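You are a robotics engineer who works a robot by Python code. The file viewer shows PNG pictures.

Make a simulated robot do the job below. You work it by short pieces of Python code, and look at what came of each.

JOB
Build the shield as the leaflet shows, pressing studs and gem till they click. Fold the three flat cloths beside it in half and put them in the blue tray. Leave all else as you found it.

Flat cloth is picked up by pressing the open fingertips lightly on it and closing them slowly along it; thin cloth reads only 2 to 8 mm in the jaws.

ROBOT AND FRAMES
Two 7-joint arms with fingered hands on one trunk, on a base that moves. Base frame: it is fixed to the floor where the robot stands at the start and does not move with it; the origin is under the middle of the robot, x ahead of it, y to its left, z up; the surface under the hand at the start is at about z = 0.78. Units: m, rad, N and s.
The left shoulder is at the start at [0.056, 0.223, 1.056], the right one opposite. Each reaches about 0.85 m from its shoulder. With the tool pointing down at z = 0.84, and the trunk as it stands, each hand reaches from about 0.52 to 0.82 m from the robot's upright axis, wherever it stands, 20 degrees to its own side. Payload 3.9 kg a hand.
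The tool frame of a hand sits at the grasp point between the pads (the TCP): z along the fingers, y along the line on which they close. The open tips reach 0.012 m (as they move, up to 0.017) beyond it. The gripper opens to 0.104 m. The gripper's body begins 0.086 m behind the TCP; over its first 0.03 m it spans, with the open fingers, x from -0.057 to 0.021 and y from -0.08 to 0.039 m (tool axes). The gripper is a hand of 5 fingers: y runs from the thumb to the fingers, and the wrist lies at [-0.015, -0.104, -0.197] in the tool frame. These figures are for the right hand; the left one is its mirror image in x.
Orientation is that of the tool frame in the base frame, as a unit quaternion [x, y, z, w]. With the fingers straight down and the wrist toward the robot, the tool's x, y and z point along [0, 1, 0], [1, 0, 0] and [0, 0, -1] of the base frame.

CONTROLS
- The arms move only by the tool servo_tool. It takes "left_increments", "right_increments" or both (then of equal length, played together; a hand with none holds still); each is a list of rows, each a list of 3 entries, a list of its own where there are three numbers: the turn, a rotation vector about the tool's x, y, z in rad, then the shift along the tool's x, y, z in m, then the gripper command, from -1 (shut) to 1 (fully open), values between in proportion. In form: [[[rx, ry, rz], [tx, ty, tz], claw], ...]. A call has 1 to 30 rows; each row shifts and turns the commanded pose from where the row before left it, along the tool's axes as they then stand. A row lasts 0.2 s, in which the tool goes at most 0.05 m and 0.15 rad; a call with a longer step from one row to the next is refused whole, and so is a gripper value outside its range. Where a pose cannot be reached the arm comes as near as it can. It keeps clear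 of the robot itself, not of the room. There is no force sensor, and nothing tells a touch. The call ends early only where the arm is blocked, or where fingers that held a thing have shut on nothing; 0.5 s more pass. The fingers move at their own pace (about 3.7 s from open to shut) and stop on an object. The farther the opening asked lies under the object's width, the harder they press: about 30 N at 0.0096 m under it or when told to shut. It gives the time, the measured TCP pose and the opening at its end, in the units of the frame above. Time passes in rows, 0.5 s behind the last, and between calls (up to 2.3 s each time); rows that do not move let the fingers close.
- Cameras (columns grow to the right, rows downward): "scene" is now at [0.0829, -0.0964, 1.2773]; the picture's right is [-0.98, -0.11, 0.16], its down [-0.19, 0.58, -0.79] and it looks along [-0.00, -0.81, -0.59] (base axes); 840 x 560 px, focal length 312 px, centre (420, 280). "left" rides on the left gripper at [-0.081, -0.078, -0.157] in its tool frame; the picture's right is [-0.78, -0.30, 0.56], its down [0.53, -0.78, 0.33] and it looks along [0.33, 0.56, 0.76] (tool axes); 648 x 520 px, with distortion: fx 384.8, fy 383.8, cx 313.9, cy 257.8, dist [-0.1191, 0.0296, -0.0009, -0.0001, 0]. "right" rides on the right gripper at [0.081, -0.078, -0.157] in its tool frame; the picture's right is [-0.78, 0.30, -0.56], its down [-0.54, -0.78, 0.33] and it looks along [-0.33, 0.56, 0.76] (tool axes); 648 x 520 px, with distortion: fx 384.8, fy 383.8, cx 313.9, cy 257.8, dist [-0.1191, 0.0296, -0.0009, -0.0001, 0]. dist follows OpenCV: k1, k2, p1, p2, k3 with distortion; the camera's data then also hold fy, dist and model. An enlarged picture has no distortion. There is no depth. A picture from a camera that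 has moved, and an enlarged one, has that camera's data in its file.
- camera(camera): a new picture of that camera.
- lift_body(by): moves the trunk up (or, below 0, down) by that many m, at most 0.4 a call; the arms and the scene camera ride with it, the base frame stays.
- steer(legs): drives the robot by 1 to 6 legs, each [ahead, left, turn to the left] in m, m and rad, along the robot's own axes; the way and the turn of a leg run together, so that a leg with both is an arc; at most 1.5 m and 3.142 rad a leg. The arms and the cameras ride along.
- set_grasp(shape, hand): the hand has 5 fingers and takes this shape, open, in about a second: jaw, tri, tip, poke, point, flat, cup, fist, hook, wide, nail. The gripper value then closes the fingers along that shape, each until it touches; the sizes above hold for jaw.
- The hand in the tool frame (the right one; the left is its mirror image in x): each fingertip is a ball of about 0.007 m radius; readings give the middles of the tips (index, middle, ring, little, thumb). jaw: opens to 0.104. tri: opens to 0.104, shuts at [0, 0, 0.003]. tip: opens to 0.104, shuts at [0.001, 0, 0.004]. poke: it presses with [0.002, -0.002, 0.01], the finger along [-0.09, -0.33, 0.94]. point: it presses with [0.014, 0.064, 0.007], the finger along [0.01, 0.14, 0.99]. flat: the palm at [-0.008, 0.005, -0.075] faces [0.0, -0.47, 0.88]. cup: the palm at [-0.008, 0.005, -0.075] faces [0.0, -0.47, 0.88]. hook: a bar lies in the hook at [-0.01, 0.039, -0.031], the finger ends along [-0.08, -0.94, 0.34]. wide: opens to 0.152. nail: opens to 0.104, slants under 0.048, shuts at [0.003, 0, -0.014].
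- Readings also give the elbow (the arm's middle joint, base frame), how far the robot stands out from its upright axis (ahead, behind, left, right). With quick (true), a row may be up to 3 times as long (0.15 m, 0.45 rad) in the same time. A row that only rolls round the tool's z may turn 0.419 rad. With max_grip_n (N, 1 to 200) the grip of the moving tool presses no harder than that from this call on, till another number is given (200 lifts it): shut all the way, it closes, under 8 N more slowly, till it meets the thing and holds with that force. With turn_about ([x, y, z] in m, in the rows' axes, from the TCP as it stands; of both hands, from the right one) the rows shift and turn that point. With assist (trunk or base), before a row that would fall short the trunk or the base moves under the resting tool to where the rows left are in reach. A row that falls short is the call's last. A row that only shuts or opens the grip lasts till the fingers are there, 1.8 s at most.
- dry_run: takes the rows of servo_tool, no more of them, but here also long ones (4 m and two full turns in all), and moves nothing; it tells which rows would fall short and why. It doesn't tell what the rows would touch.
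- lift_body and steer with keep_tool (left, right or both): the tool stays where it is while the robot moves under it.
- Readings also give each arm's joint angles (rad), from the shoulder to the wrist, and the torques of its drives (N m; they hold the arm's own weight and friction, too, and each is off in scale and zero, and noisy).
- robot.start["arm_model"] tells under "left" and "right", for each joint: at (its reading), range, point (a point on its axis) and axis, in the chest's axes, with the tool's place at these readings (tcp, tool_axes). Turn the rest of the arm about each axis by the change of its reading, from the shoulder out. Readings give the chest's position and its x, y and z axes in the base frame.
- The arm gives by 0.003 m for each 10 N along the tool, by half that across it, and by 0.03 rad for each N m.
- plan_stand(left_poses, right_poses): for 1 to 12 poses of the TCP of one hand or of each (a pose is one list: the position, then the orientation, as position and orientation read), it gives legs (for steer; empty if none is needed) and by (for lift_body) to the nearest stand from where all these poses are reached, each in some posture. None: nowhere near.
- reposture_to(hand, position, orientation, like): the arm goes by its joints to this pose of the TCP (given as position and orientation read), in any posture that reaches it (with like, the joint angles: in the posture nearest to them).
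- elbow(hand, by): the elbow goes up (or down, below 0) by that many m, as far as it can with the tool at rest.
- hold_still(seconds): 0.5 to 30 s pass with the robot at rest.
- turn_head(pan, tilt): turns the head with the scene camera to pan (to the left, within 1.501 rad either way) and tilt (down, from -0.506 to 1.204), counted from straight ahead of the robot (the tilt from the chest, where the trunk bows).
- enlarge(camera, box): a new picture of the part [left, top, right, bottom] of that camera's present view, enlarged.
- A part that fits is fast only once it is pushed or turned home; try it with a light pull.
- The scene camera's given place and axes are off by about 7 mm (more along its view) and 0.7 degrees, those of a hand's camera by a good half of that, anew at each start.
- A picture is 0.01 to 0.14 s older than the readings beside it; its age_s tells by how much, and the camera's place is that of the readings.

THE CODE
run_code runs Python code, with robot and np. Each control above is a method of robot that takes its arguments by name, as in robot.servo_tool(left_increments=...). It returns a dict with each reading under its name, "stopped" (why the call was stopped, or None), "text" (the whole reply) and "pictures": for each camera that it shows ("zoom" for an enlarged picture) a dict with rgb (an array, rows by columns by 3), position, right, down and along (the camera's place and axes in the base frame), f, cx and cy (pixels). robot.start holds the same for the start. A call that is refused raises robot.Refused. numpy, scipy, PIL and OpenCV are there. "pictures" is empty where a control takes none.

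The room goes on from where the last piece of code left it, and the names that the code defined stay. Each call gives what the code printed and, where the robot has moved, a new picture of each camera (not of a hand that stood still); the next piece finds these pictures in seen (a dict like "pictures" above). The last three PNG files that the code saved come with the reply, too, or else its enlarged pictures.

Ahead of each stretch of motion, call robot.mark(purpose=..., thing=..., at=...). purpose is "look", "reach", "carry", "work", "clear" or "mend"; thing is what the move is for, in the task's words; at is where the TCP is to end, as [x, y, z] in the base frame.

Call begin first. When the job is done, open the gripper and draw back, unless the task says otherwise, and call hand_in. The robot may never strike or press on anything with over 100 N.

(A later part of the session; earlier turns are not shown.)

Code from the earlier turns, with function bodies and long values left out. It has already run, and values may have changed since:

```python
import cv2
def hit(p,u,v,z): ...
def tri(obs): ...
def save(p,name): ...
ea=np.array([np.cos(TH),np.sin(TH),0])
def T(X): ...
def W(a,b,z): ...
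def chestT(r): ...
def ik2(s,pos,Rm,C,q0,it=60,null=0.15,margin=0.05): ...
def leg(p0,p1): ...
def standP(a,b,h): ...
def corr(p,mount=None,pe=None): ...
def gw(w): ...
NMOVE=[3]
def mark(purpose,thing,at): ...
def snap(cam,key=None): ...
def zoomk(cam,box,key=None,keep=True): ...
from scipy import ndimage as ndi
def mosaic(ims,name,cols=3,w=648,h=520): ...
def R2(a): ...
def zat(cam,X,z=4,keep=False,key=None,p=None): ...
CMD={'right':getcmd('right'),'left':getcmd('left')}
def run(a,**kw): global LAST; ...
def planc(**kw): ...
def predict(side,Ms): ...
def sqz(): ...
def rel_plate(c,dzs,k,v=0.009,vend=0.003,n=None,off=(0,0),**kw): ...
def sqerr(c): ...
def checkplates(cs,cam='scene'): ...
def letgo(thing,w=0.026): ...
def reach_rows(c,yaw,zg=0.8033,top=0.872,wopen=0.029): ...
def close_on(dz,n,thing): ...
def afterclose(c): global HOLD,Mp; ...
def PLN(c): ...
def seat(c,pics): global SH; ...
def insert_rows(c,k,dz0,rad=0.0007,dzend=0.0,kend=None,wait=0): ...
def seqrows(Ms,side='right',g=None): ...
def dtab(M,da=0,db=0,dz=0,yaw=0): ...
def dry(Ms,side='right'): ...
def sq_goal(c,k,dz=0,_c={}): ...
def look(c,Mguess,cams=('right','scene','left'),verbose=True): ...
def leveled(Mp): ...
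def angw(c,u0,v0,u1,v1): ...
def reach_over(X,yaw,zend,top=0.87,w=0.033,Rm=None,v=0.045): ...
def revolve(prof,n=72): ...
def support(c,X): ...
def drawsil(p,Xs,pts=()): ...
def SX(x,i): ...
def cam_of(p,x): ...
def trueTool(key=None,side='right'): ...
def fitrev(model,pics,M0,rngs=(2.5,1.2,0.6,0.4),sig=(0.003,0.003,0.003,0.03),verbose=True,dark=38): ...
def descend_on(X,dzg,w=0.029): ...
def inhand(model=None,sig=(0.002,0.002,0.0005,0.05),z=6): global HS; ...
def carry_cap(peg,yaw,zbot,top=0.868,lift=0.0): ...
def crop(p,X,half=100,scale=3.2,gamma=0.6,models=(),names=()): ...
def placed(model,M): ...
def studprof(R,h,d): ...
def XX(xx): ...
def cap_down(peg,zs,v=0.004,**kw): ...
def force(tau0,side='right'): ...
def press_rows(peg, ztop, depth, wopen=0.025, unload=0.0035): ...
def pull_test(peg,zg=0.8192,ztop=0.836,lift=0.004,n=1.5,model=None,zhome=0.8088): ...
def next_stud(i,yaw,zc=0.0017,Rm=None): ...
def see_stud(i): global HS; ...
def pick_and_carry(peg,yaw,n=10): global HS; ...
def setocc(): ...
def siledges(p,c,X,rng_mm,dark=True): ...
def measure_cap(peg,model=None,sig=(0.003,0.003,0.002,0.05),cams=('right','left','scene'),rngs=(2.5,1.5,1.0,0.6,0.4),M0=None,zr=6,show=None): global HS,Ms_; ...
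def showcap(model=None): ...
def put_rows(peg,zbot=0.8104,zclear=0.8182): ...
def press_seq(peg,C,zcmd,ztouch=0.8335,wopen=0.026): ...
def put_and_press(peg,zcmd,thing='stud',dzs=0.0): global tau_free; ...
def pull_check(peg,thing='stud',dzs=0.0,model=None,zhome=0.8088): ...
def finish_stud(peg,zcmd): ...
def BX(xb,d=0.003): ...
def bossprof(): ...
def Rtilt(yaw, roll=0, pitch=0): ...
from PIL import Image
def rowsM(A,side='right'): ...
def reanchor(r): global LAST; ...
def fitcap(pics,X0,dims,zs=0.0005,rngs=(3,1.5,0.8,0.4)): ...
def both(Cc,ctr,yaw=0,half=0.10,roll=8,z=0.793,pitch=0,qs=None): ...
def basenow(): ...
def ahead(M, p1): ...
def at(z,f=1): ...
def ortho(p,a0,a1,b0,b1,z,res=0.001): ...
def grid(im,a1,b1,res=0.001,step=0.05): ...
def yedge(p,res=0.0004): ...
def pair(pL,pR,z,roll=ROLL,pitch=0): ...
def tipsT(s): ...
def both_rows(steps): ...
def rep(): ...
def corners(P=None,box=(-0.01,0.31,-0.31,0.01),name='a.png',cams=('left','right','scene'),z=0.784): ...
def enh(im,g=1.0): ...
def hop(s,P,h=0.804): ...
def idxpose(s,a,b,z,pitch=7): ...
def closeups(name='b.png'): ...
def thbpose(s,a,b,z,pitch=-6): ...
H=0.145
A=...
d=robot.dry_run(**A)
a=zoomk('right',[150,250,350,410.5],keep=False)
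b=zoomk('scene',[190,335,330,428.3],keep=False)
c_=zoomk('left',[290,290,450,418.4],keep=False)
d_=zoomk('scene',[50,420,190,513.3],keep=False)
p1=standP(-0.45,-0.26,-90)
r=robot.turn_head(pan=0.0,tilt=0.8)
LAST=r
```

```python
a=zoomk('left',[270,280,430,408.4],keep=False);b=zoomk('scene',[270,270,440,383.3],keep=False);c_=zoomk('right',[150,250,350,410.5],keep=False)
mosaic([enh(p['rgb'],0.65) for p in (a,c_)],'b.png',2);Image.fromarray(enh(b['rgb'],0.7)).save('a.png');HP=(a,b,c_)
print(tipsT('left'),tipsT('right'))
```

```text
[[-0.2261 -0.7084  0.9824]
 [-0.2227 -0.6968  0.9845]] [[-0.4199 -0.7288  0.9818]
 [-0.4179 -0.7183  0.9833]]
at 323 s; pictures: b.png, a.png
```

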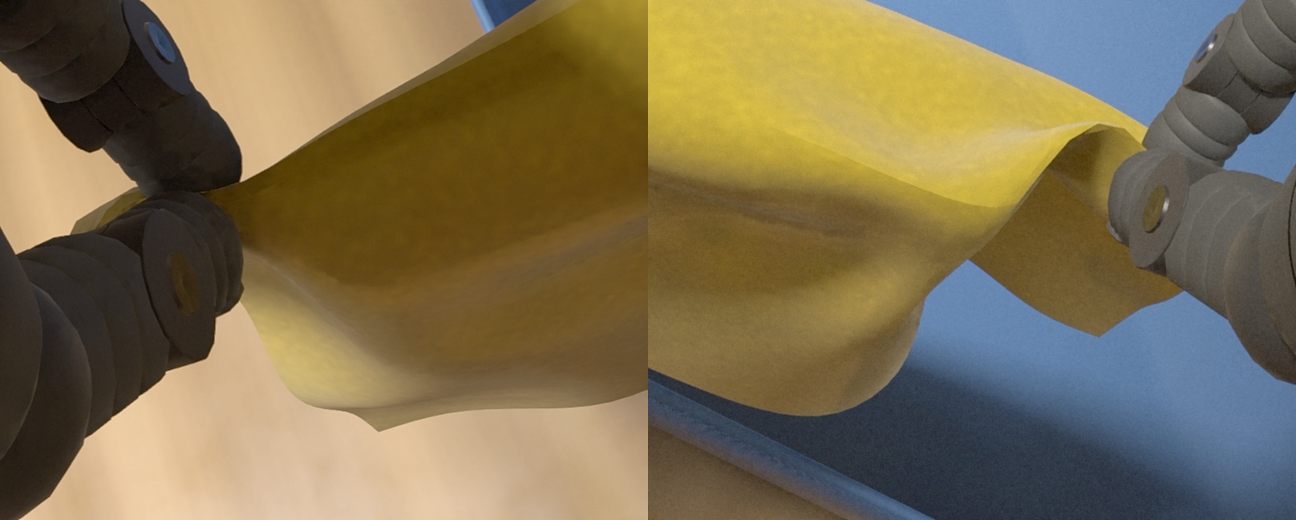

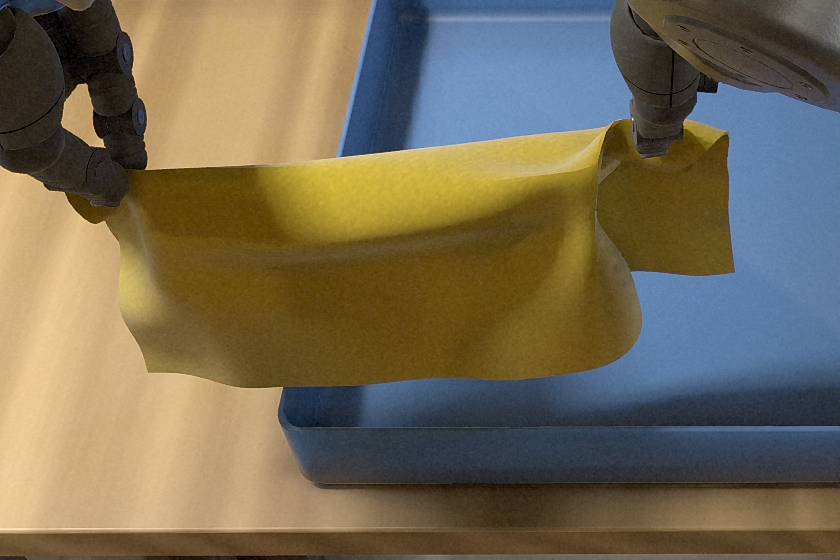

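```python
def path2(wps,**kw):
    # wps: (a,b,z) of the point midway between the two commanded TCPs; both hands keep their orientation
    mid=(CMD['left'][:3,3]+CMD['right'][:3,3])/2
    return planc(**{s:[(CMD[s][:3,3]+W(*p)-mid,CMD[s][:3,:3]) for p in wps] for s in ('left','right')},**kw)
A=path2([(-0.410,-0.735,0.960),(-0.415,-0.738,0.912),(-0.415,-0.800,0.862),(-0.415,-0.852,0.818),(-0.415,-0.876,0.803)],v=0.02,blend=0.02,vend=0.005)
print(len(A['left_increments']));d=robot.dry_run(**A);assert 'every row' in d['text']
for s in ('left','right'):predict(s,rowsM(A,s)[::6]+rowsM(A,s)[-1:])
mark('carry','yellow cloth',rowsM(A,'right')[-1][:3,3]);r=run(A)
TB=(-0.60,-0.23,-1.0,-0.66)
def traypics(name='a.png',z=0.789):
    P={s:snap(s) for s in ('left','right')};P['scene']=zoomk('scene',[300,235,510,375],keep=False)
    ims=[np.rot90(ortho(P[s],*TB,z,0.0007),1).copy() for s in ('left','scene','right')]
    for im in ims:
        for a in np.arange(-0.25,-0.6,-0.05):
            x=int(round((TB[1]-a)/0.0007));im[::4,x]=0;cv2.putText(im,'%.2f'%a,(x+1,10),0,0.35,(255,255,255),1)
        for b in np.arange(-0.70,-1.0,-0.05):
            y=int(round((b-TB[2])/0.0007));im[y,::4]=0;cv2.putText(im,'%.2f'%b,(0,y-2),0,0.35,(255,255,255),1)
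    mosaic(ims,name,3,ims[0].shape[1],ims[0].shape[0]);save(P['scene'],'b.png');return P
PT=traypics()
```

```text
18
pred [ 0.99  1.02 -0.99  2.15  0.86 -1.35  1.1 ] err 0.0000 margin 0.36 elbow [ 0.046 -0.435  1.118] wrist [-0.197 -0.606  1.176]
pred [ 0.98  0.76 -1.14  2.02  0.65 -1.37  1.22] err 0.0000 margin 0.49 elbow [-0.012 -0.485  1.079] wrist [-0.275 -0.629  1.122]
pred [ 0.95  0.62 -1.19  1.61  0.6  -1.11  1.08] err 0.0000 margin 0.89 elbow [-0.051 -0.503  1.055] wrist [-0.276 -0.706  1.045]
pred [ 0.97  0.45 -1.2   1.21  0.64 -0.91  0.93] err 0.0000 margin 0.85 elbow [-0.099 -0.527  1.046] wrist [-0.276 -0.768  0.998]
pred [ 1.05  0.31 -1.1   1.91  0.56 -1.68  1.25] err 0.0000 margin 0.33 elbow [-0.753 -0.551  1.061] wrist [-0.481 -0.619  1.175]
pred [ 0.97  0.54 -1.12  1.91  0.58 -1.44  1.17] err 0.0000 margin 0.57 elbow [-0.825 -0.515  1.056] wrist [-0.558 -0.643  1.122]
pred [ 0.95  0.43 -1.16  1.49  0.55 -1.14  1.03] err 0.0000 margin 0.83 elbow [-0.791 -0.524  1.042] wrist [-0.56  -0.72   1.045]
pred [ 0.99  0.27 -1.18  1.06  0.61 -0.91  0.86] err 0.0000 margin 0.67 elbow [-0.741 -0.543  1.042] wrist [-0.56  -0.782  0.998]
t 327.1 stopped None
left T [-0.3165 -0.8705  0.8035] yaw -88.46 z [-0.1407  0.0144] w 0.0033 q [0.934, 0.445, -1.127, 1.218, 0.614, -0.937, 0.885] tau [12.42, 0.34, 3.38, 2.75, -0.4, 0.65, -0.1] elb [-0.1042 -0.5206  1.038 ]
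right T [-0.5153 -0.8813  0.8027] yaw -88.18 z [0.1376 0.0238] w 0.009 q [0.902, 0.225, -0.984, 1.07, 0.506, -0.972, 0.761] tau [18.97, -0.17, 4.17, 4.07, -0.49, 0.63, -0.02] elb [-0.7321 -0.5298  1.02  ]
  meas-cmd mm [-0.94 -0.01  0.27] [ 0.1   0.01 -0.13]
  meas-cmd mm [-0.8   0.19 -0.07] [0.19 0.06 0.06]
at 327 s; pictures: scene, right, left, a.png, b.png
```

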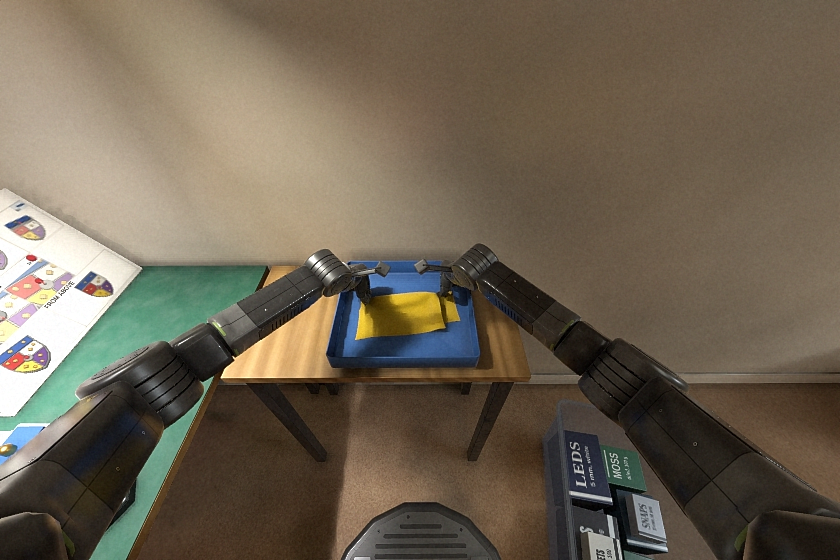

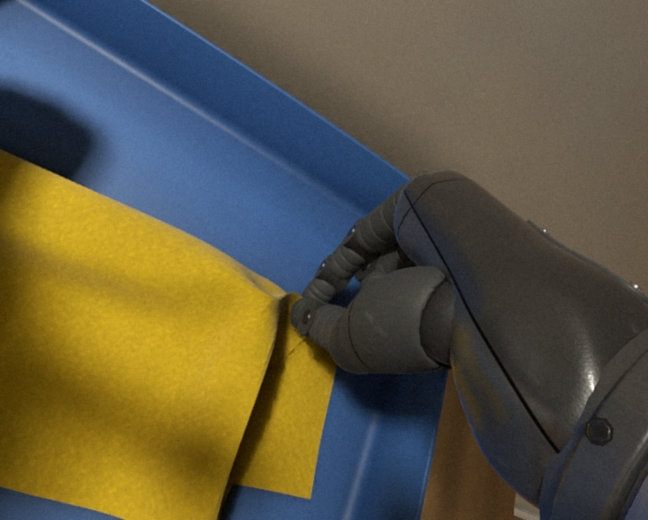

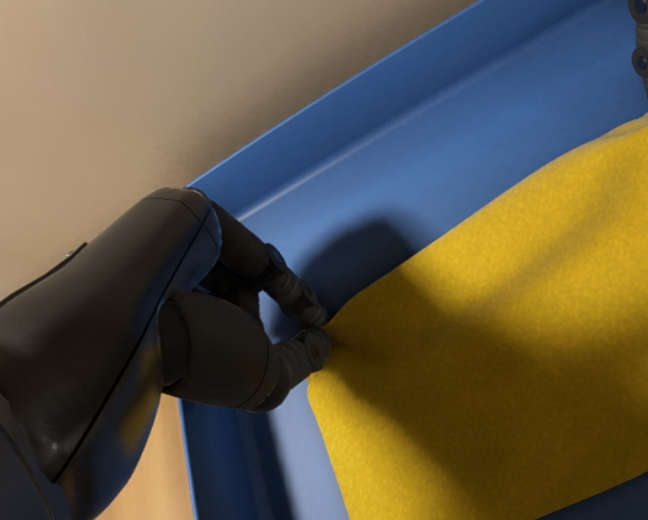

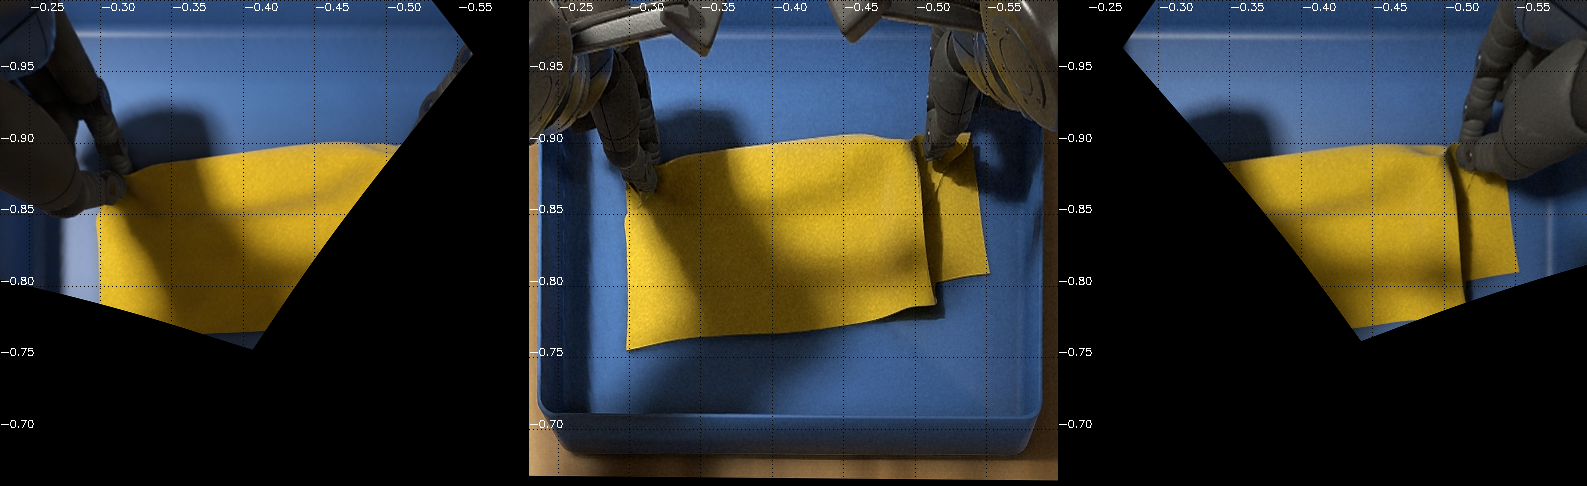

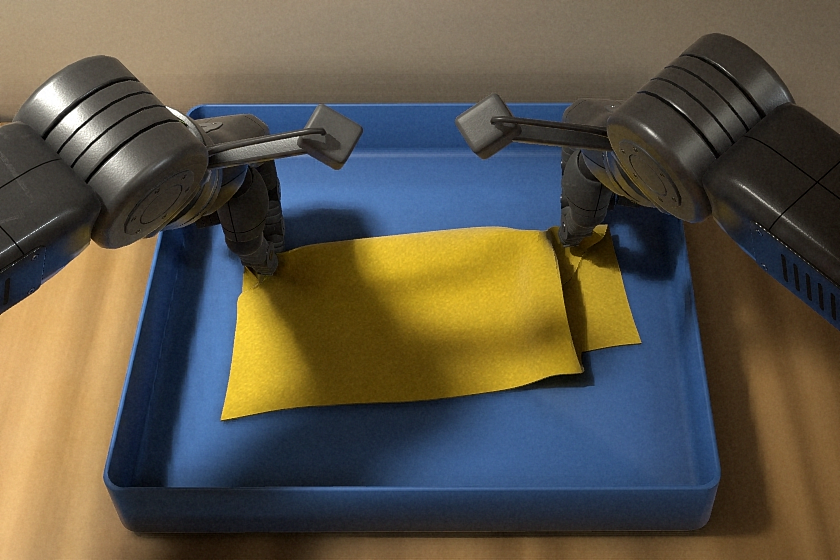

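```python
mark('clear','yellow cloth',CMD['right'][:3,3]+[0,0,0.06])
A=both_rows([((0,0,0),(0,0,0),gw(0.024))]+[((0,0,z),(0,0,z),gw(0.024)) for z in (0.008,0.025,0.045,0.058)])
r=run(A);PT=traypics()
```

```text
t 329.1 stopped None
left T [-0.3166 -0.8704  0.8621] yaw -88.32 z [-0.1403  0.0122] w 0.0249 q [1.014, 0.494, -1.122, 1.342, 0.672, -1.063, 0.904] tau [12.86, 0.94, 4.17, 2.67, -0.29, 0.55, -0.15] elb [-0.0885 -0.5289  1.062 ]
right T [-0.5146 -0.8814  0.8612] yaw -88.31 z [0.1381 0.0217] w 0.0249 q [0.967, 0.269, -0.976, 1.201, 0.552, -1.114, 0.785] tau [19.21, 0.58, 4.71, 4.03, -0.32, 0.54, -0.05] elb [-0.7456 -0.5398  1.039 ]
  meas-cmd mm [-1.06  0.05  0.87] [-0.01  0.02  0.01]
  meas-cmd mm [-0.13  0.11  0.43] [ 0.08  0.07 -0.07]
at 329 s; pictures: scene, right, left, a.png, b.png
```

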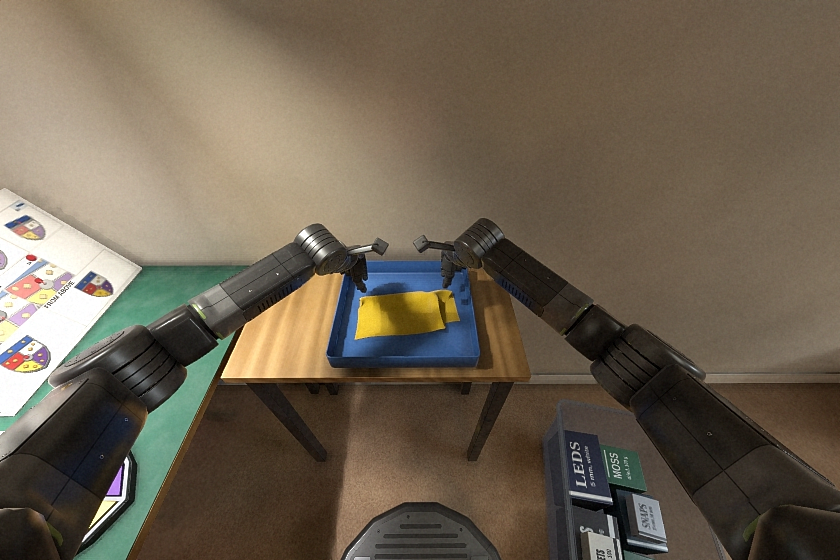

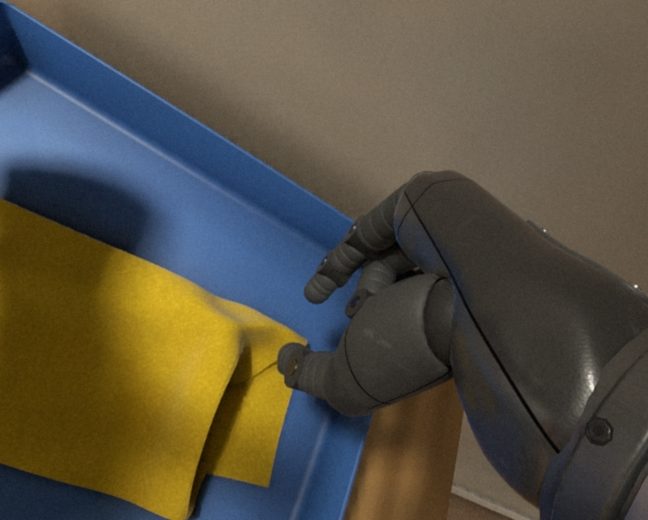

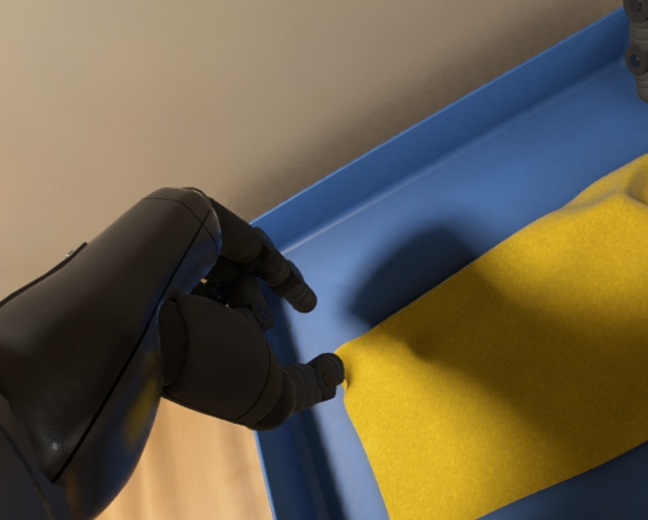

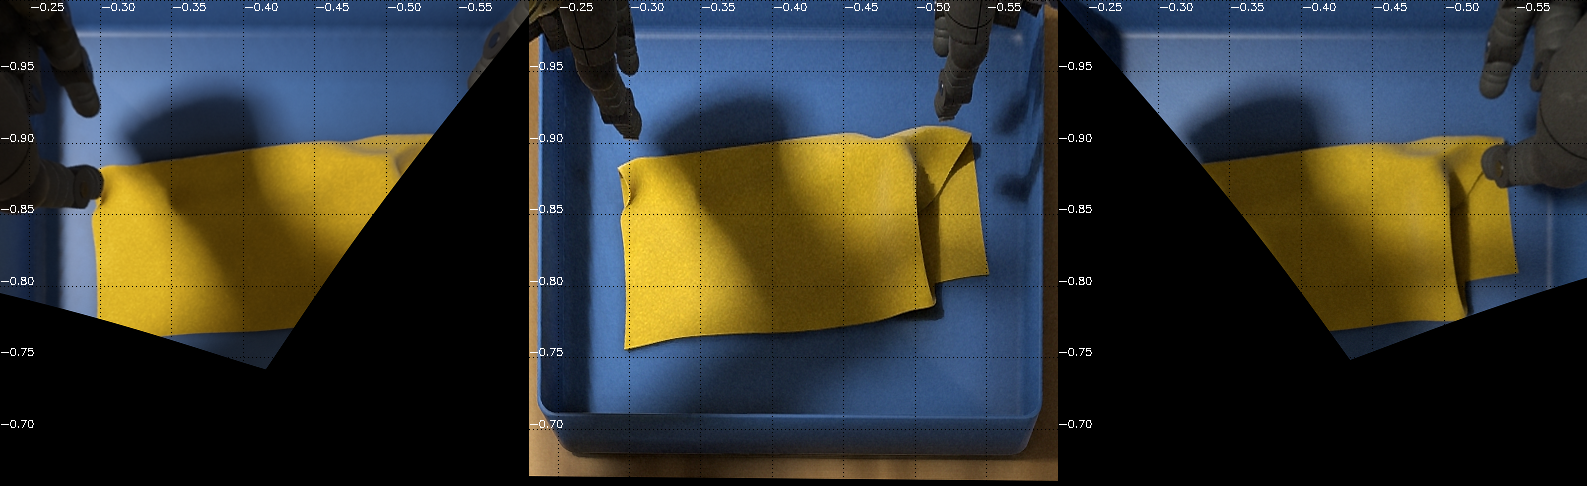

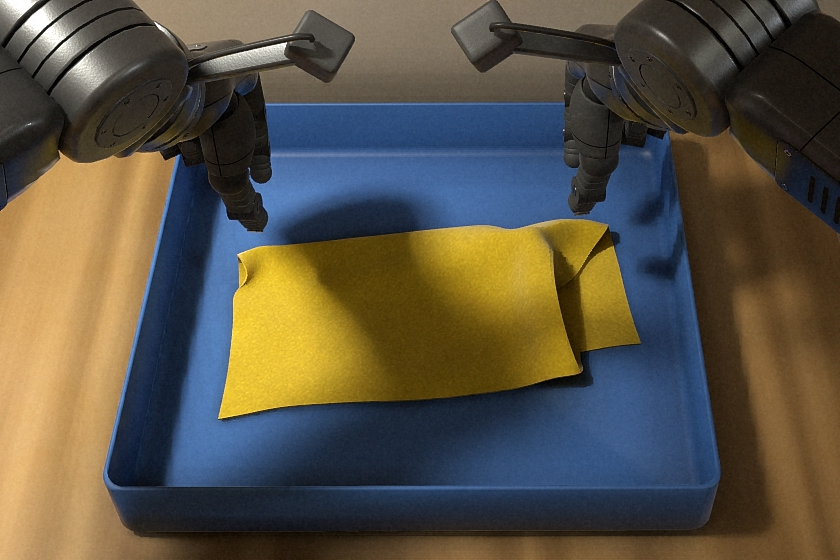

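```python
a=zoomk('right',[130,290,416,519.5],keep=False);b=zoomk('scene',[385,275,525,368.3],keep=False);c_=zoomk('scene',[320,275,460,368.3],keep=False);d_=zoomk('right',[140,420,264,519.5],keep=False)
mosaic([enh(p['rgb'],0.7) for p in (a,b,d_,c_)],'b.png',2,780,560);HP=(a,b,c_,d_)
```

```text
at 329 s; pictures: b.png
```

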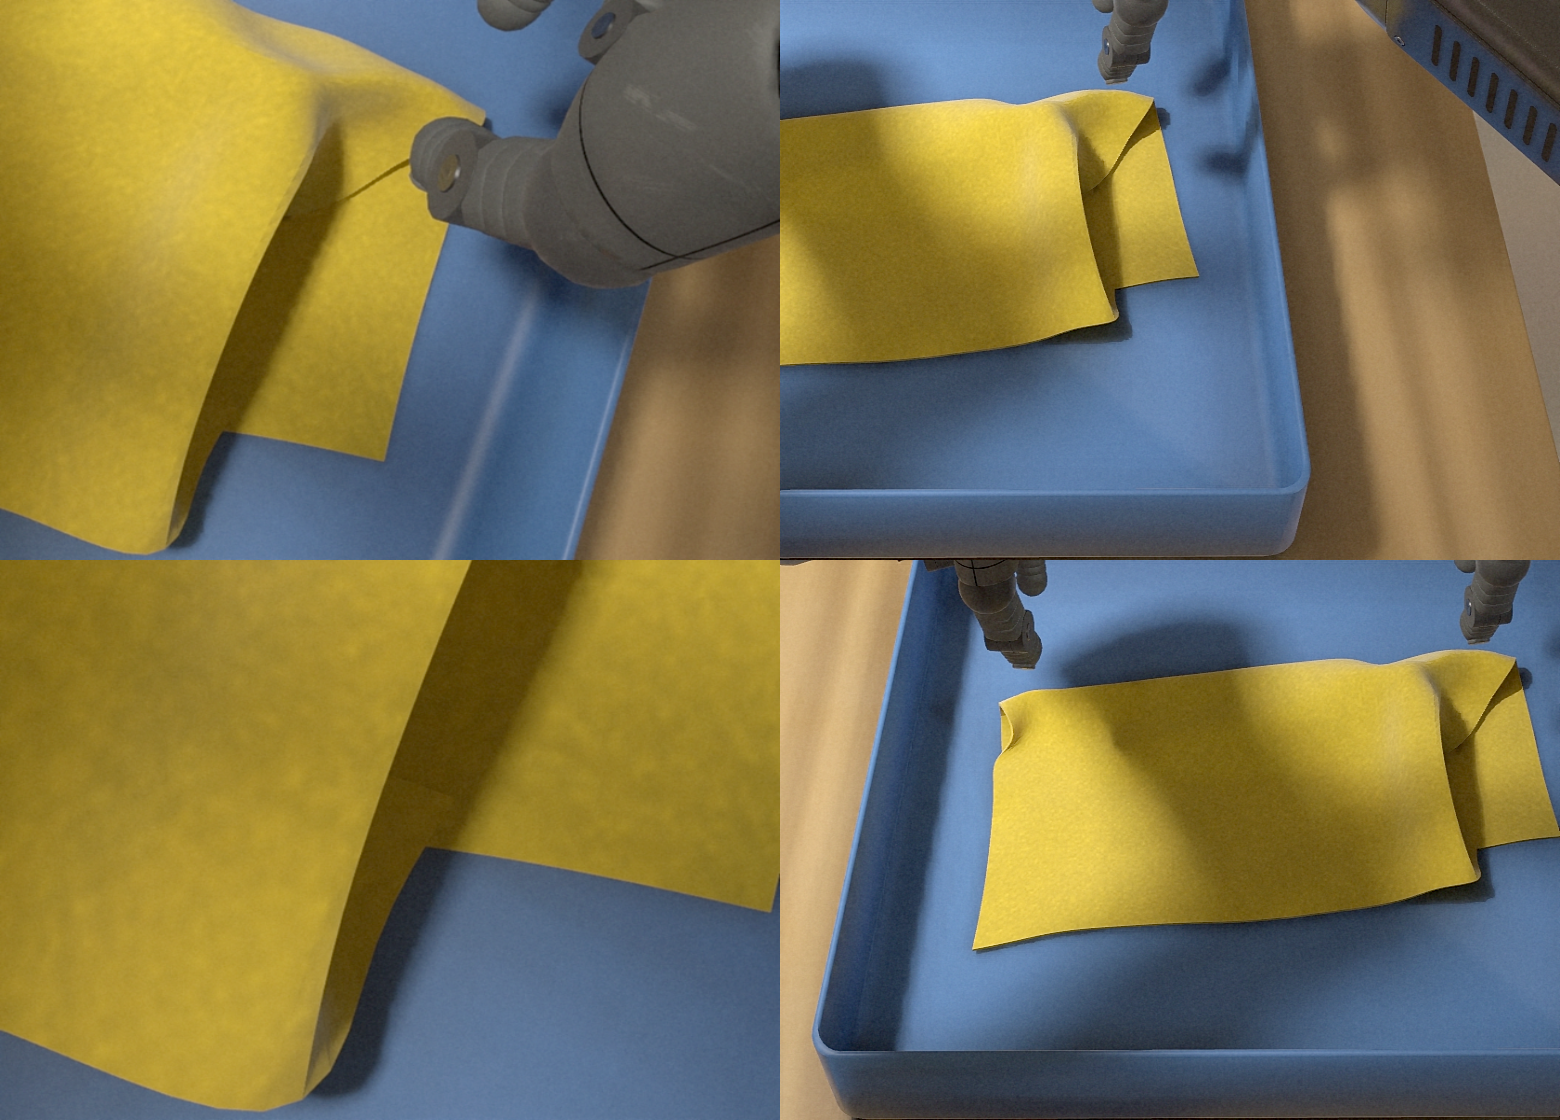

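```python
zs=[zoomk('scene',[340,272,480,365.3],keep=False) for _ in range(3)]
m=np.mean([z['rgb'].astype(float) for z in zs],0);g=ndi.gaussian_filter(m[...,0]+m[...,1],2.5);hp=g/ndi.gaussian_filter(g,22)
im=np.clip((hp-1)*900+128,0,255).astype(np.uint8)
l=zoomk('left',[300,300,574,520],keep=False);g=ndi.gaussian_filter(l['rgb'].astype(float)[...,:2].sum(2),3);hp=g/ndi.gaussian_filter(g,25);im2=np.clip((hp-1)*900+128,0,255).astype(np.uint8)
mosaic([np.dstack([im]*3),np.dstack([im2]*3),enh(zs[0]['rgb'],0.6),enh(l['rgb'],0.5)],'b.png',2,780,540)
```

```text
at 329 s; pictures: b.png
```

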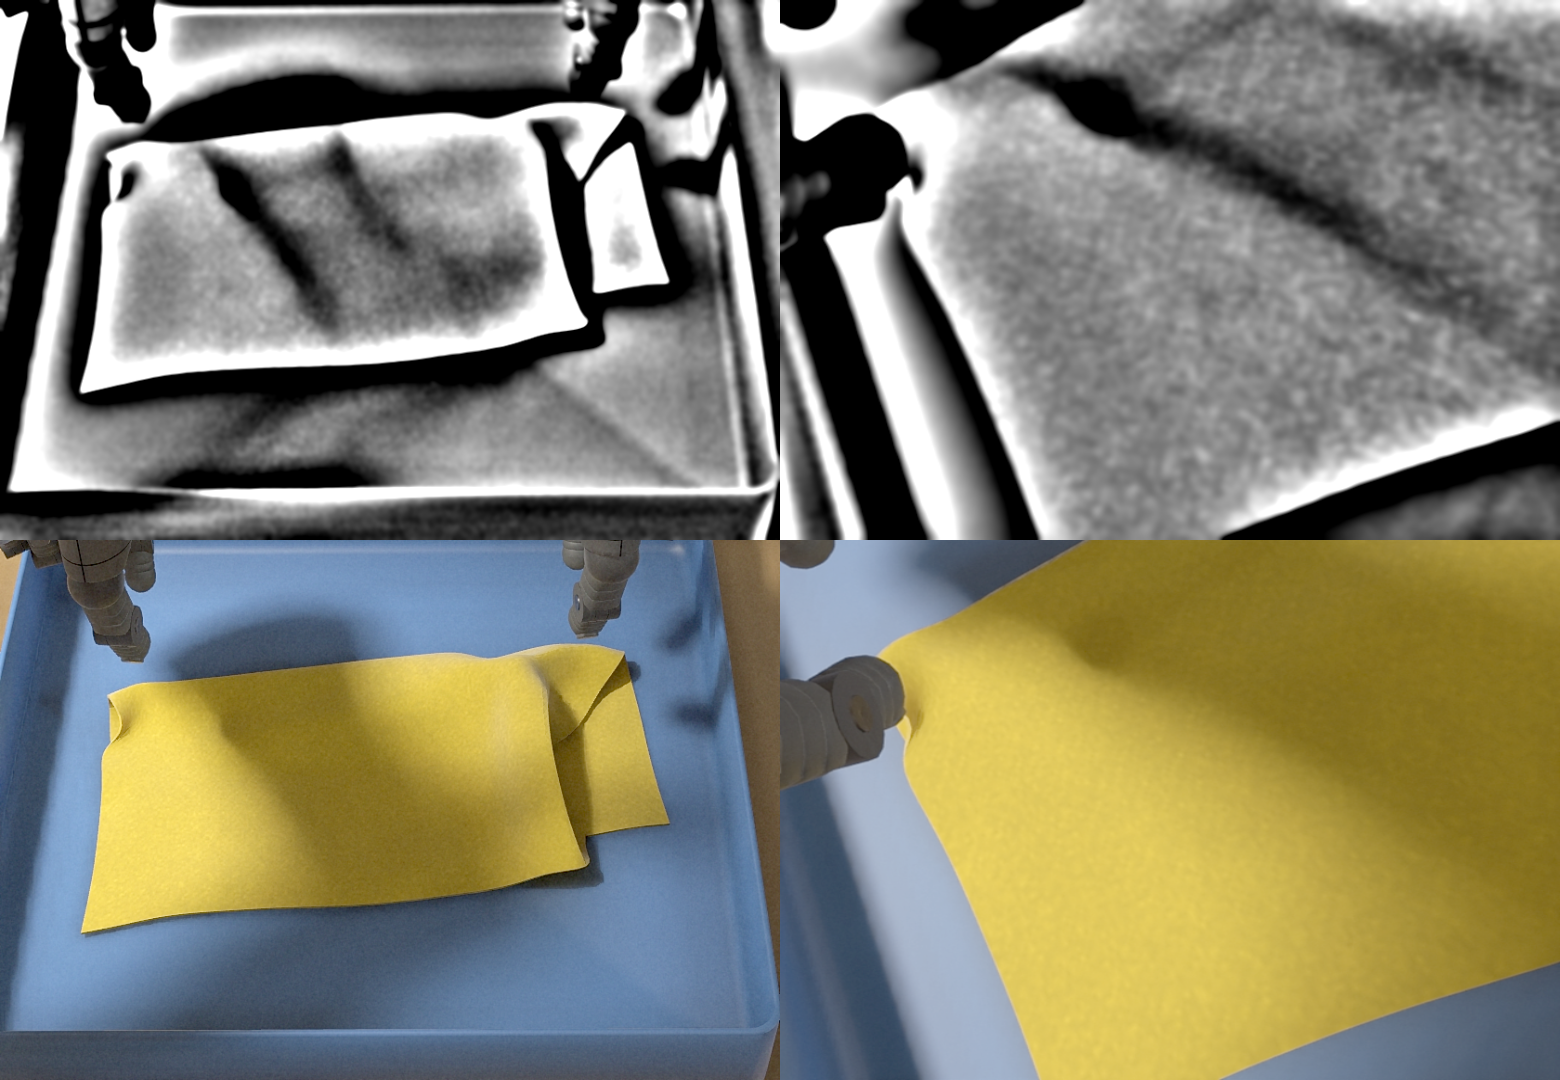

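```python
a,b,c_,d_=HP
def px(p,u,v,w=780,h=560): H,Wd=p['rgb'].shape[:2];return (corr(p),u*Wd/w,v*H/h)
X,res=tri([px(d_,305,530),px(b,336,316)]);print('roll near end top',T(X),res)
X,res=tri([px(a,386,461),px(b,418,276)]);print('bottom corner',T(X),res)
X,res=tri([px(a,486,111),px(b,374,95)]);print('fold end',T(X),res)
X,res=tri([px(a,332,113),px(b,295,135)]);print('roll far end',T(X),res)
Cc=chestT(LAST);q0=np.array(LAST['right_joint angles'])
for yaw in (-8,-25,-40):
  for roll in (0,-8):
    q,e,m,P=ik2('right',W(-0.503,-0.80,0.802),Rtilt(yaw,roll),Cc,q0);print(yaw,roll,q.round(2),'%.3f %.2f'%(e,m),T(P[3]).round(3))
```

```text
roll near end top [-0.5127 -0.78    0.8002] [0.0001 0.0001]
bottom corner [-0.5525 -0.8086  0.788 ] [0.0008 0.0008]
fold end [-0.5386 -0.8997  0.7981] [0.0001 0.0001]
roll far end [-0.5009 -0.8806  0.7939] [0.0009 0.0009]
-8 0 [ 0.99  0.32 -1.1   1.    1.51 -1.07 -1.03] 0.000 0.72 [-0.758 -0.541  1.044]
-8 -8 [ 1.03  0.22 -1.06  0.78  1.58 -1.2  -1.1 ] 0.000 0.63 [-0.729 -0.553  1.052]
-25 0 [ 0.94  0.39 -1.13  1.19  1.3  -0.92 -0.58] 0.000 0.80 [-0.781 -0.527  1.036]
-25 -8 [ 0.95  0.34 -1.06  1.04  1.44 -1.02 -0.69] 0.000 0.74 [-0.764 -0.533  1.037]
-40 0 [ 0.91  0.43 -1.15  1.32  1.04 -0.86 -0.13] 0.000 0.83 [-0.791 -0.518  1.03 ]
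-40 -8 [ 0.9   0.4  -1.08  1.21  1.23 -0.9  -0.27] 0.000 0.80 [-0.784 -0.519  1.028]
at 329 s; pictures: none, as the robot has not moved
```

```python
Rq=Rtilt(-5,-4,-8);tq=W(-0.5215,-0.796,0.7940)-Rq@np.array([0,-0.0205,0.003]);ov=tq+[0,0,0.045]+0.006*ea
A=planc(right=[(ov,Rq),(tq,Rq)],gr=gw(0.027),blend=0.02,vend=0.004,v=0.04)
print(len(A['right_increments']),T(tq));d=robot.dry_run(**A);assert 'every row' in d['text']
Ms=rowsM(A);predict('right',Ms[::4]+Ms[-1:]);print(np.array([T(M[:3,3]) for M in Ms]).round(3))
mark('mend','yellow cloth',tq);r=run(A);print(tipsT('right'))
def rclose(name='b.png'):
    X=W(*tipsT('right').mean(0));a=zat('right',X,2.5);b=zat('scene',X,6);c=zat('left',X,3)
    mosaic([enh(p['rgb'],0.7) for p in (a,b,c)],name,3,600,480)
rclose()
```

```text
16 [-0.5017 -0.798   0.7998]
pred [ 0.97  0.29 -1.    1.21  0.59 -1.08  0.74] err 0.0000 margin 0.69 elbow [-0.75  -0.541  1.04 ] wrist [-0.564 -0.78   1.055]
pred [ 0.96  0.39 -1.03  1.25  0.96 -0.91  0.2 ] err 0.0000 margin 0.79 elbow [-0.781 -0.532  1.043] wrist [-0.602 -0.776  1.043]
pred [ 0.97  0.4  -1.03  1.16  1.4  -0.93 -0.51] err 0.0000 margin 0.80 elbow [-0.784 -0.532  1.046] wrist [-0.626 -0.79   1.033]
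pred [ 1.    0.32 -1.01  0.97  1.66 -1.17 -1.12] err 0.0000 margin 0.73 elbow [-0.761 -0.543  1.05 ] wrist [-0.629 -0.815  1.021]
pred [ 0.96  0.28 -1.    0.85  1.67 -1.15 -1.25] err 0.0000 margin 0.68 elbow [-0.747 -0.539  1.037] wrist [-0.635 -0.815  0.979]
[[-0.514 -0.879  0.86 ]
 [-0.513 -0.873  0.859]
 [-0.511 -0.867  0.858]
 [-0.51  -0.86   0.857]
 [-0.508 -0.853  0.855]
 [-0.507 -0.846  0.854]
 [-0.505 -0.839  0.853]
 [-0.503 -0.833  0.851]
 [-0.502 -0.826  0.85 ]
 [-0.5   -0.819  0.849]
 [-0.499 -0.812  0.848]
 [-0.497 -0.806  0.846]
 [-0.496 -0.799  0.842]
 [-0.499 -0.798  0.82 ]
 [-0.501 -0.798  0.804]
 [-0.502 -0.798  0.8  ]]
t 332.8 stopped None
right T [-0.5017 -0.7983  0.8001] yaw -5.08 z [0.1419 0.0567] w 0.0273 q [0.944, 0.271, -0.955, 0.859, 1.618, -1.168, -1.241] tau [18.09, 1.28, 3.94, 4.16, 0.62, 0.19, -0.01] elb [-0.746  -0.5357  1.032 ]
  meas-cmd mm [ 0.01 -0.22  0.29] [-0.    0.15  0.19]
[[-0.4814 -0.7993  0.7982]
 [-0.5227 -0.7965  0.7941]]
at 333 s; pictures: scene, right, b.png
```

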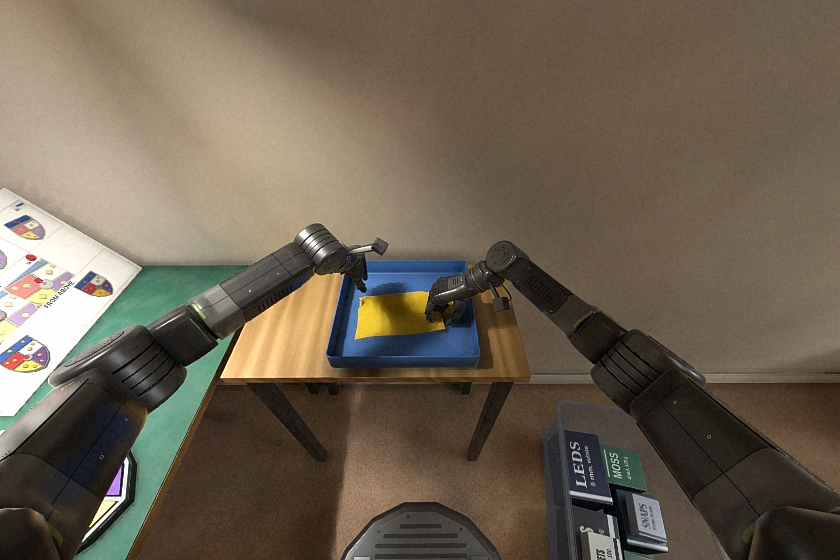

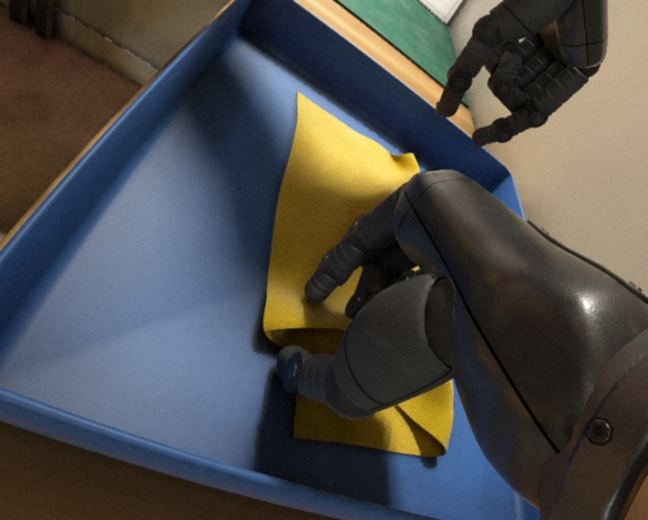

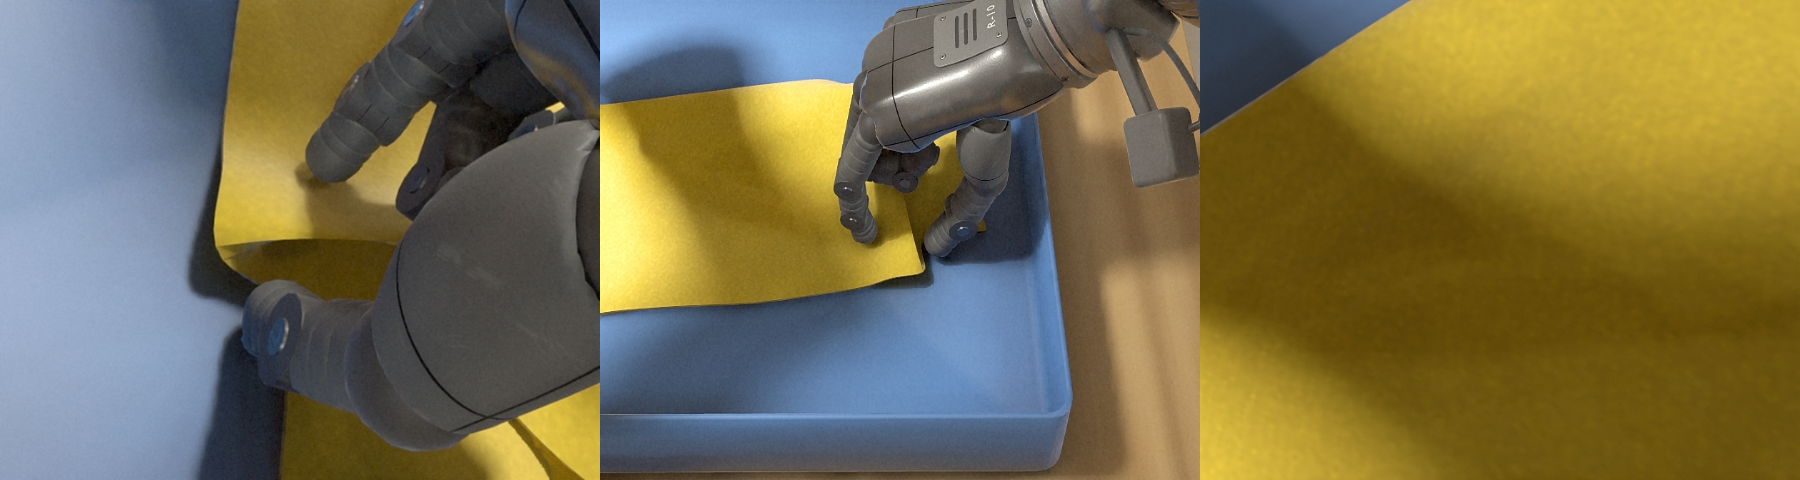

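```python
C=CMD['right'];A=seqrows([dtab(C,0,0,-0.0006),dtab(C,0,0,-0.0014),dtab(C,0,0,-0.002)],g=-1.0);A['right_increments']+=[[[0,0,0],[0,0,0],-1.0]]*2
r=run(A,max_grip_n=7.5);print(tipsT('right'))
def rclose(name='b.png'):
    X=W(*tipsT('right').mean(0));a=zat('right',X,2.5);b=zat('scene',X,6)
    mosaic([enh(p['rgb'],0.7) for p in (a,b)],name,2,760,560)
rclose()
```

```text
t 336.1 stopped None
right T [-0.5019 -0.7983  0.7989] yaw -5.08 z [0.1403 0.0579] w 0.0 q [0.944, 0.269, -0.955, 0.852, 1.618, -1.166, -1.244] tau [17.93, 0.96, 3.26, 3.38, 0.48, 0.19, -0.02] elb [-0.7457 -0.5366  1.032 ]
  meas-cmd mm [-0.18 -0.29  1.09] [0.09 0.22 0.2 ]
[[-0.496  -0.7975  0.7951]
 [-0.5106 -0.7974  0.7937]]
at 336 s; pictures: scene, right, b.png
```

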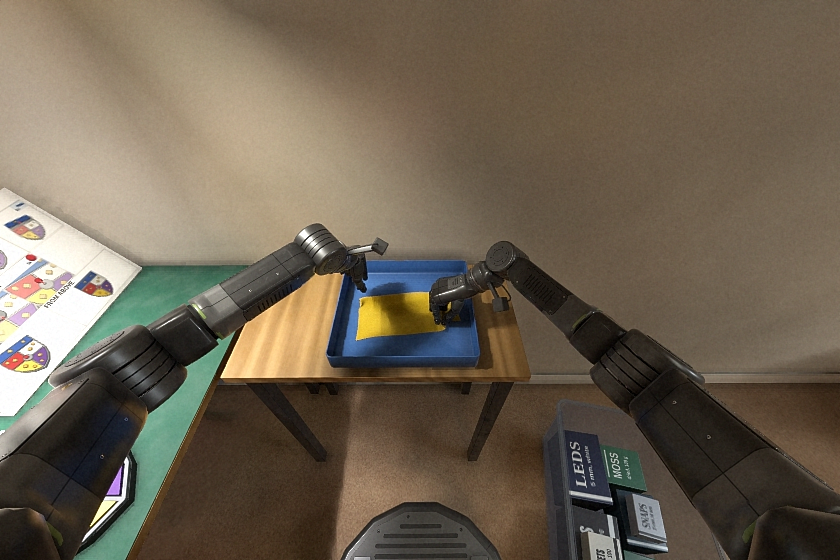

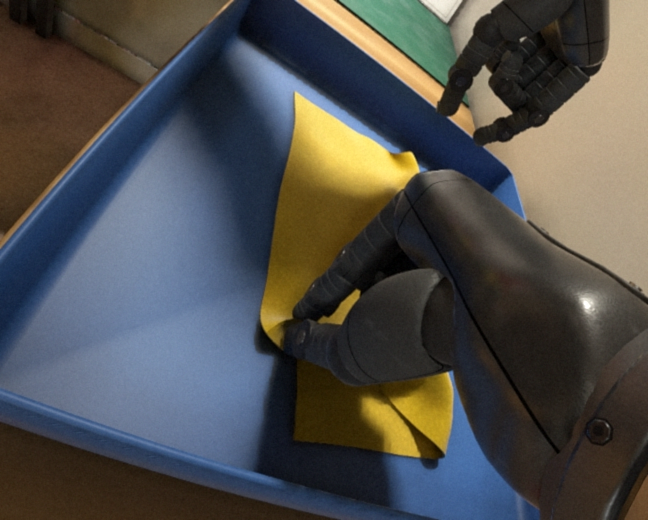

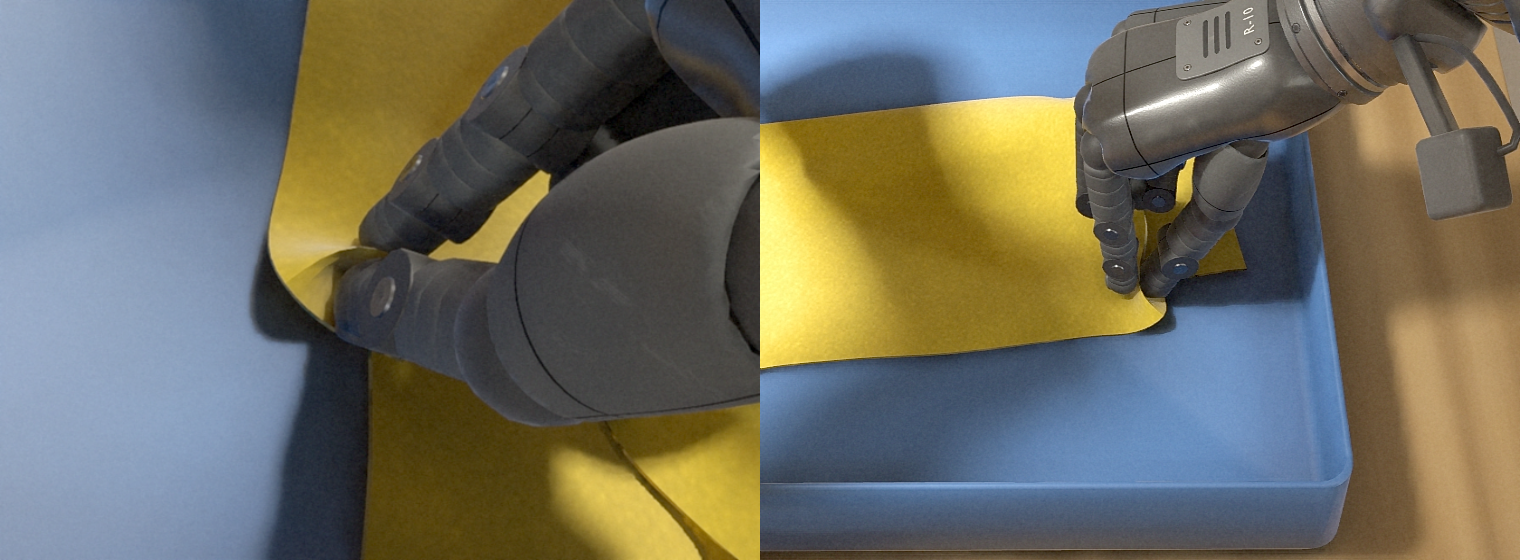

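```python
C=CMD['right'];A=seqrows([dtab(C,0.004*f,-0.006*f,0.042*f) for f in (0.12,0.35,0.62,0.86,1.0)],g=-1.0)
r=run(A,max_grip_n=12);print(tipsT('right'));rclose()
```

```text
t 337.4 stopped None
right T [-0.4987 -0.8043  0.8397] yaw -5.17 z [0.1408 0.055 ] w 0.0 q [0.988, 0.291, -0.944, 0.934, 1.604, -1.21, -1.148] tau [19.05, 0.11, 4.39, 3.44, 0.71, 0.17, 0.0] elb [-0.7531 -0.5425  1.045 ]
  meas-cmd mm [-1.   -0.27 -0.11] [-0.06  0.25  0.09]
[[-0.4947 -0.8022  0.836 ]
 [-0.5074 -0.8034  0.8345]]
at 339 s; pictures: scene, right, b.png
```

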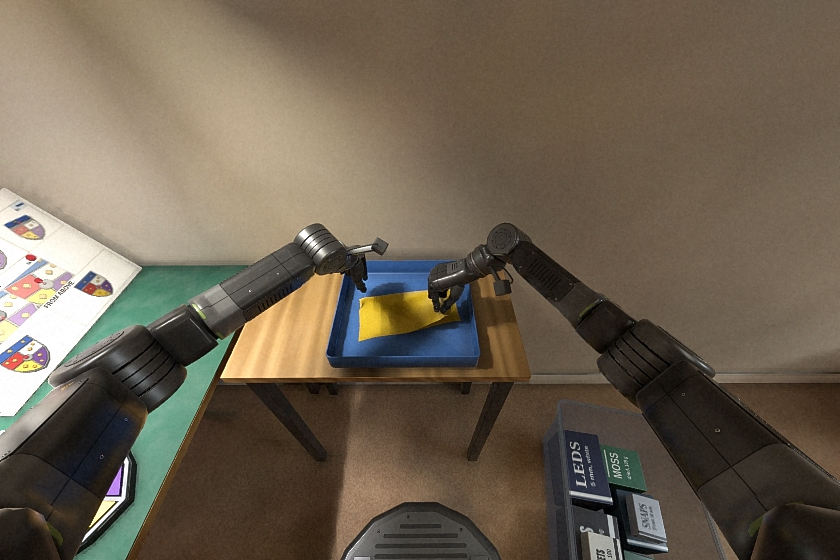

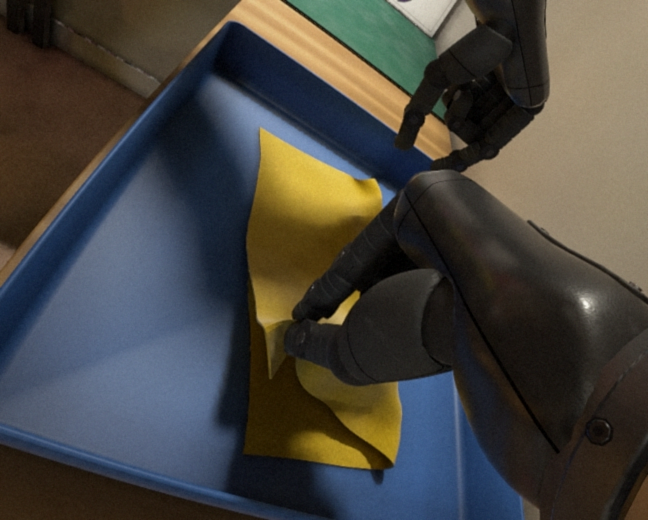

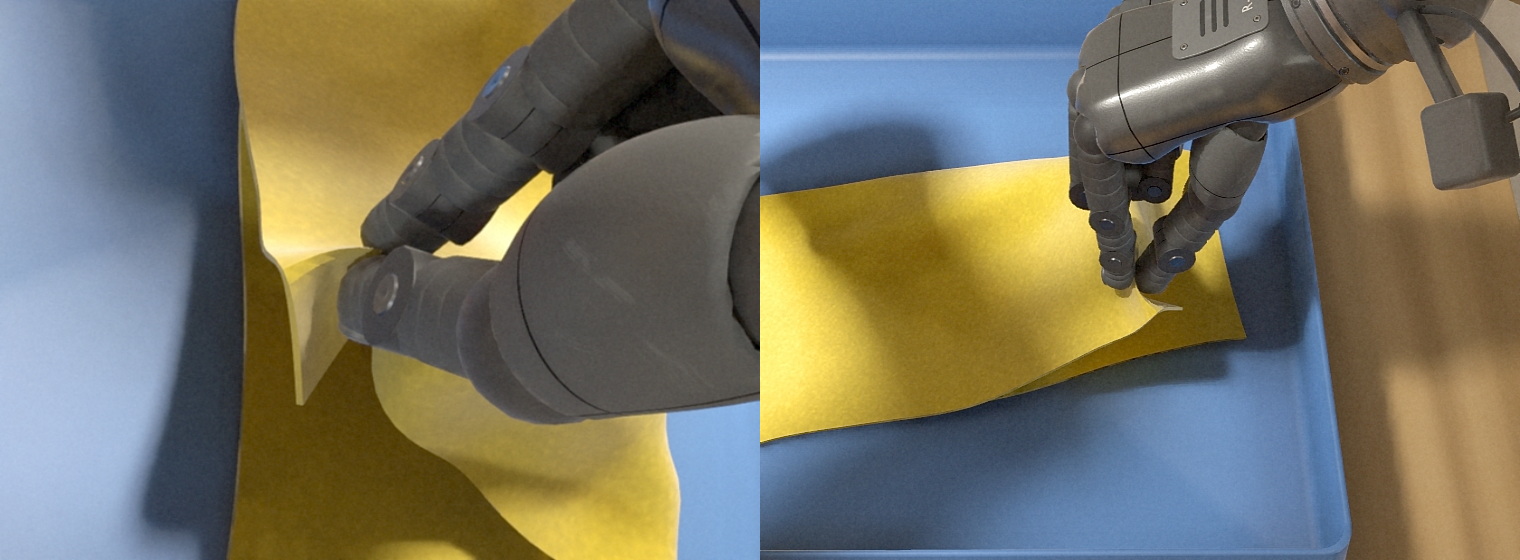

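```python
X=W(*tipsT('right').mean(0));a=zat('right',X,2.5);b=zat('scene',X,6)
Xc,res=tri([px(a,301,403,760,560),px(b,422,309,760,560)]);print('corner',T(Xc),res)
print('bottom corner',T(hit(*px(b,486,338,760,560),0.788)))
PT=traypics()
```

```text
corner [-0.5219 -0.8032  0.8141] [0.0004 0.0004]
bottom corner [-0.5533 -0.808   0.788 ]
at 343 s; pictures: a.png, b.png
```

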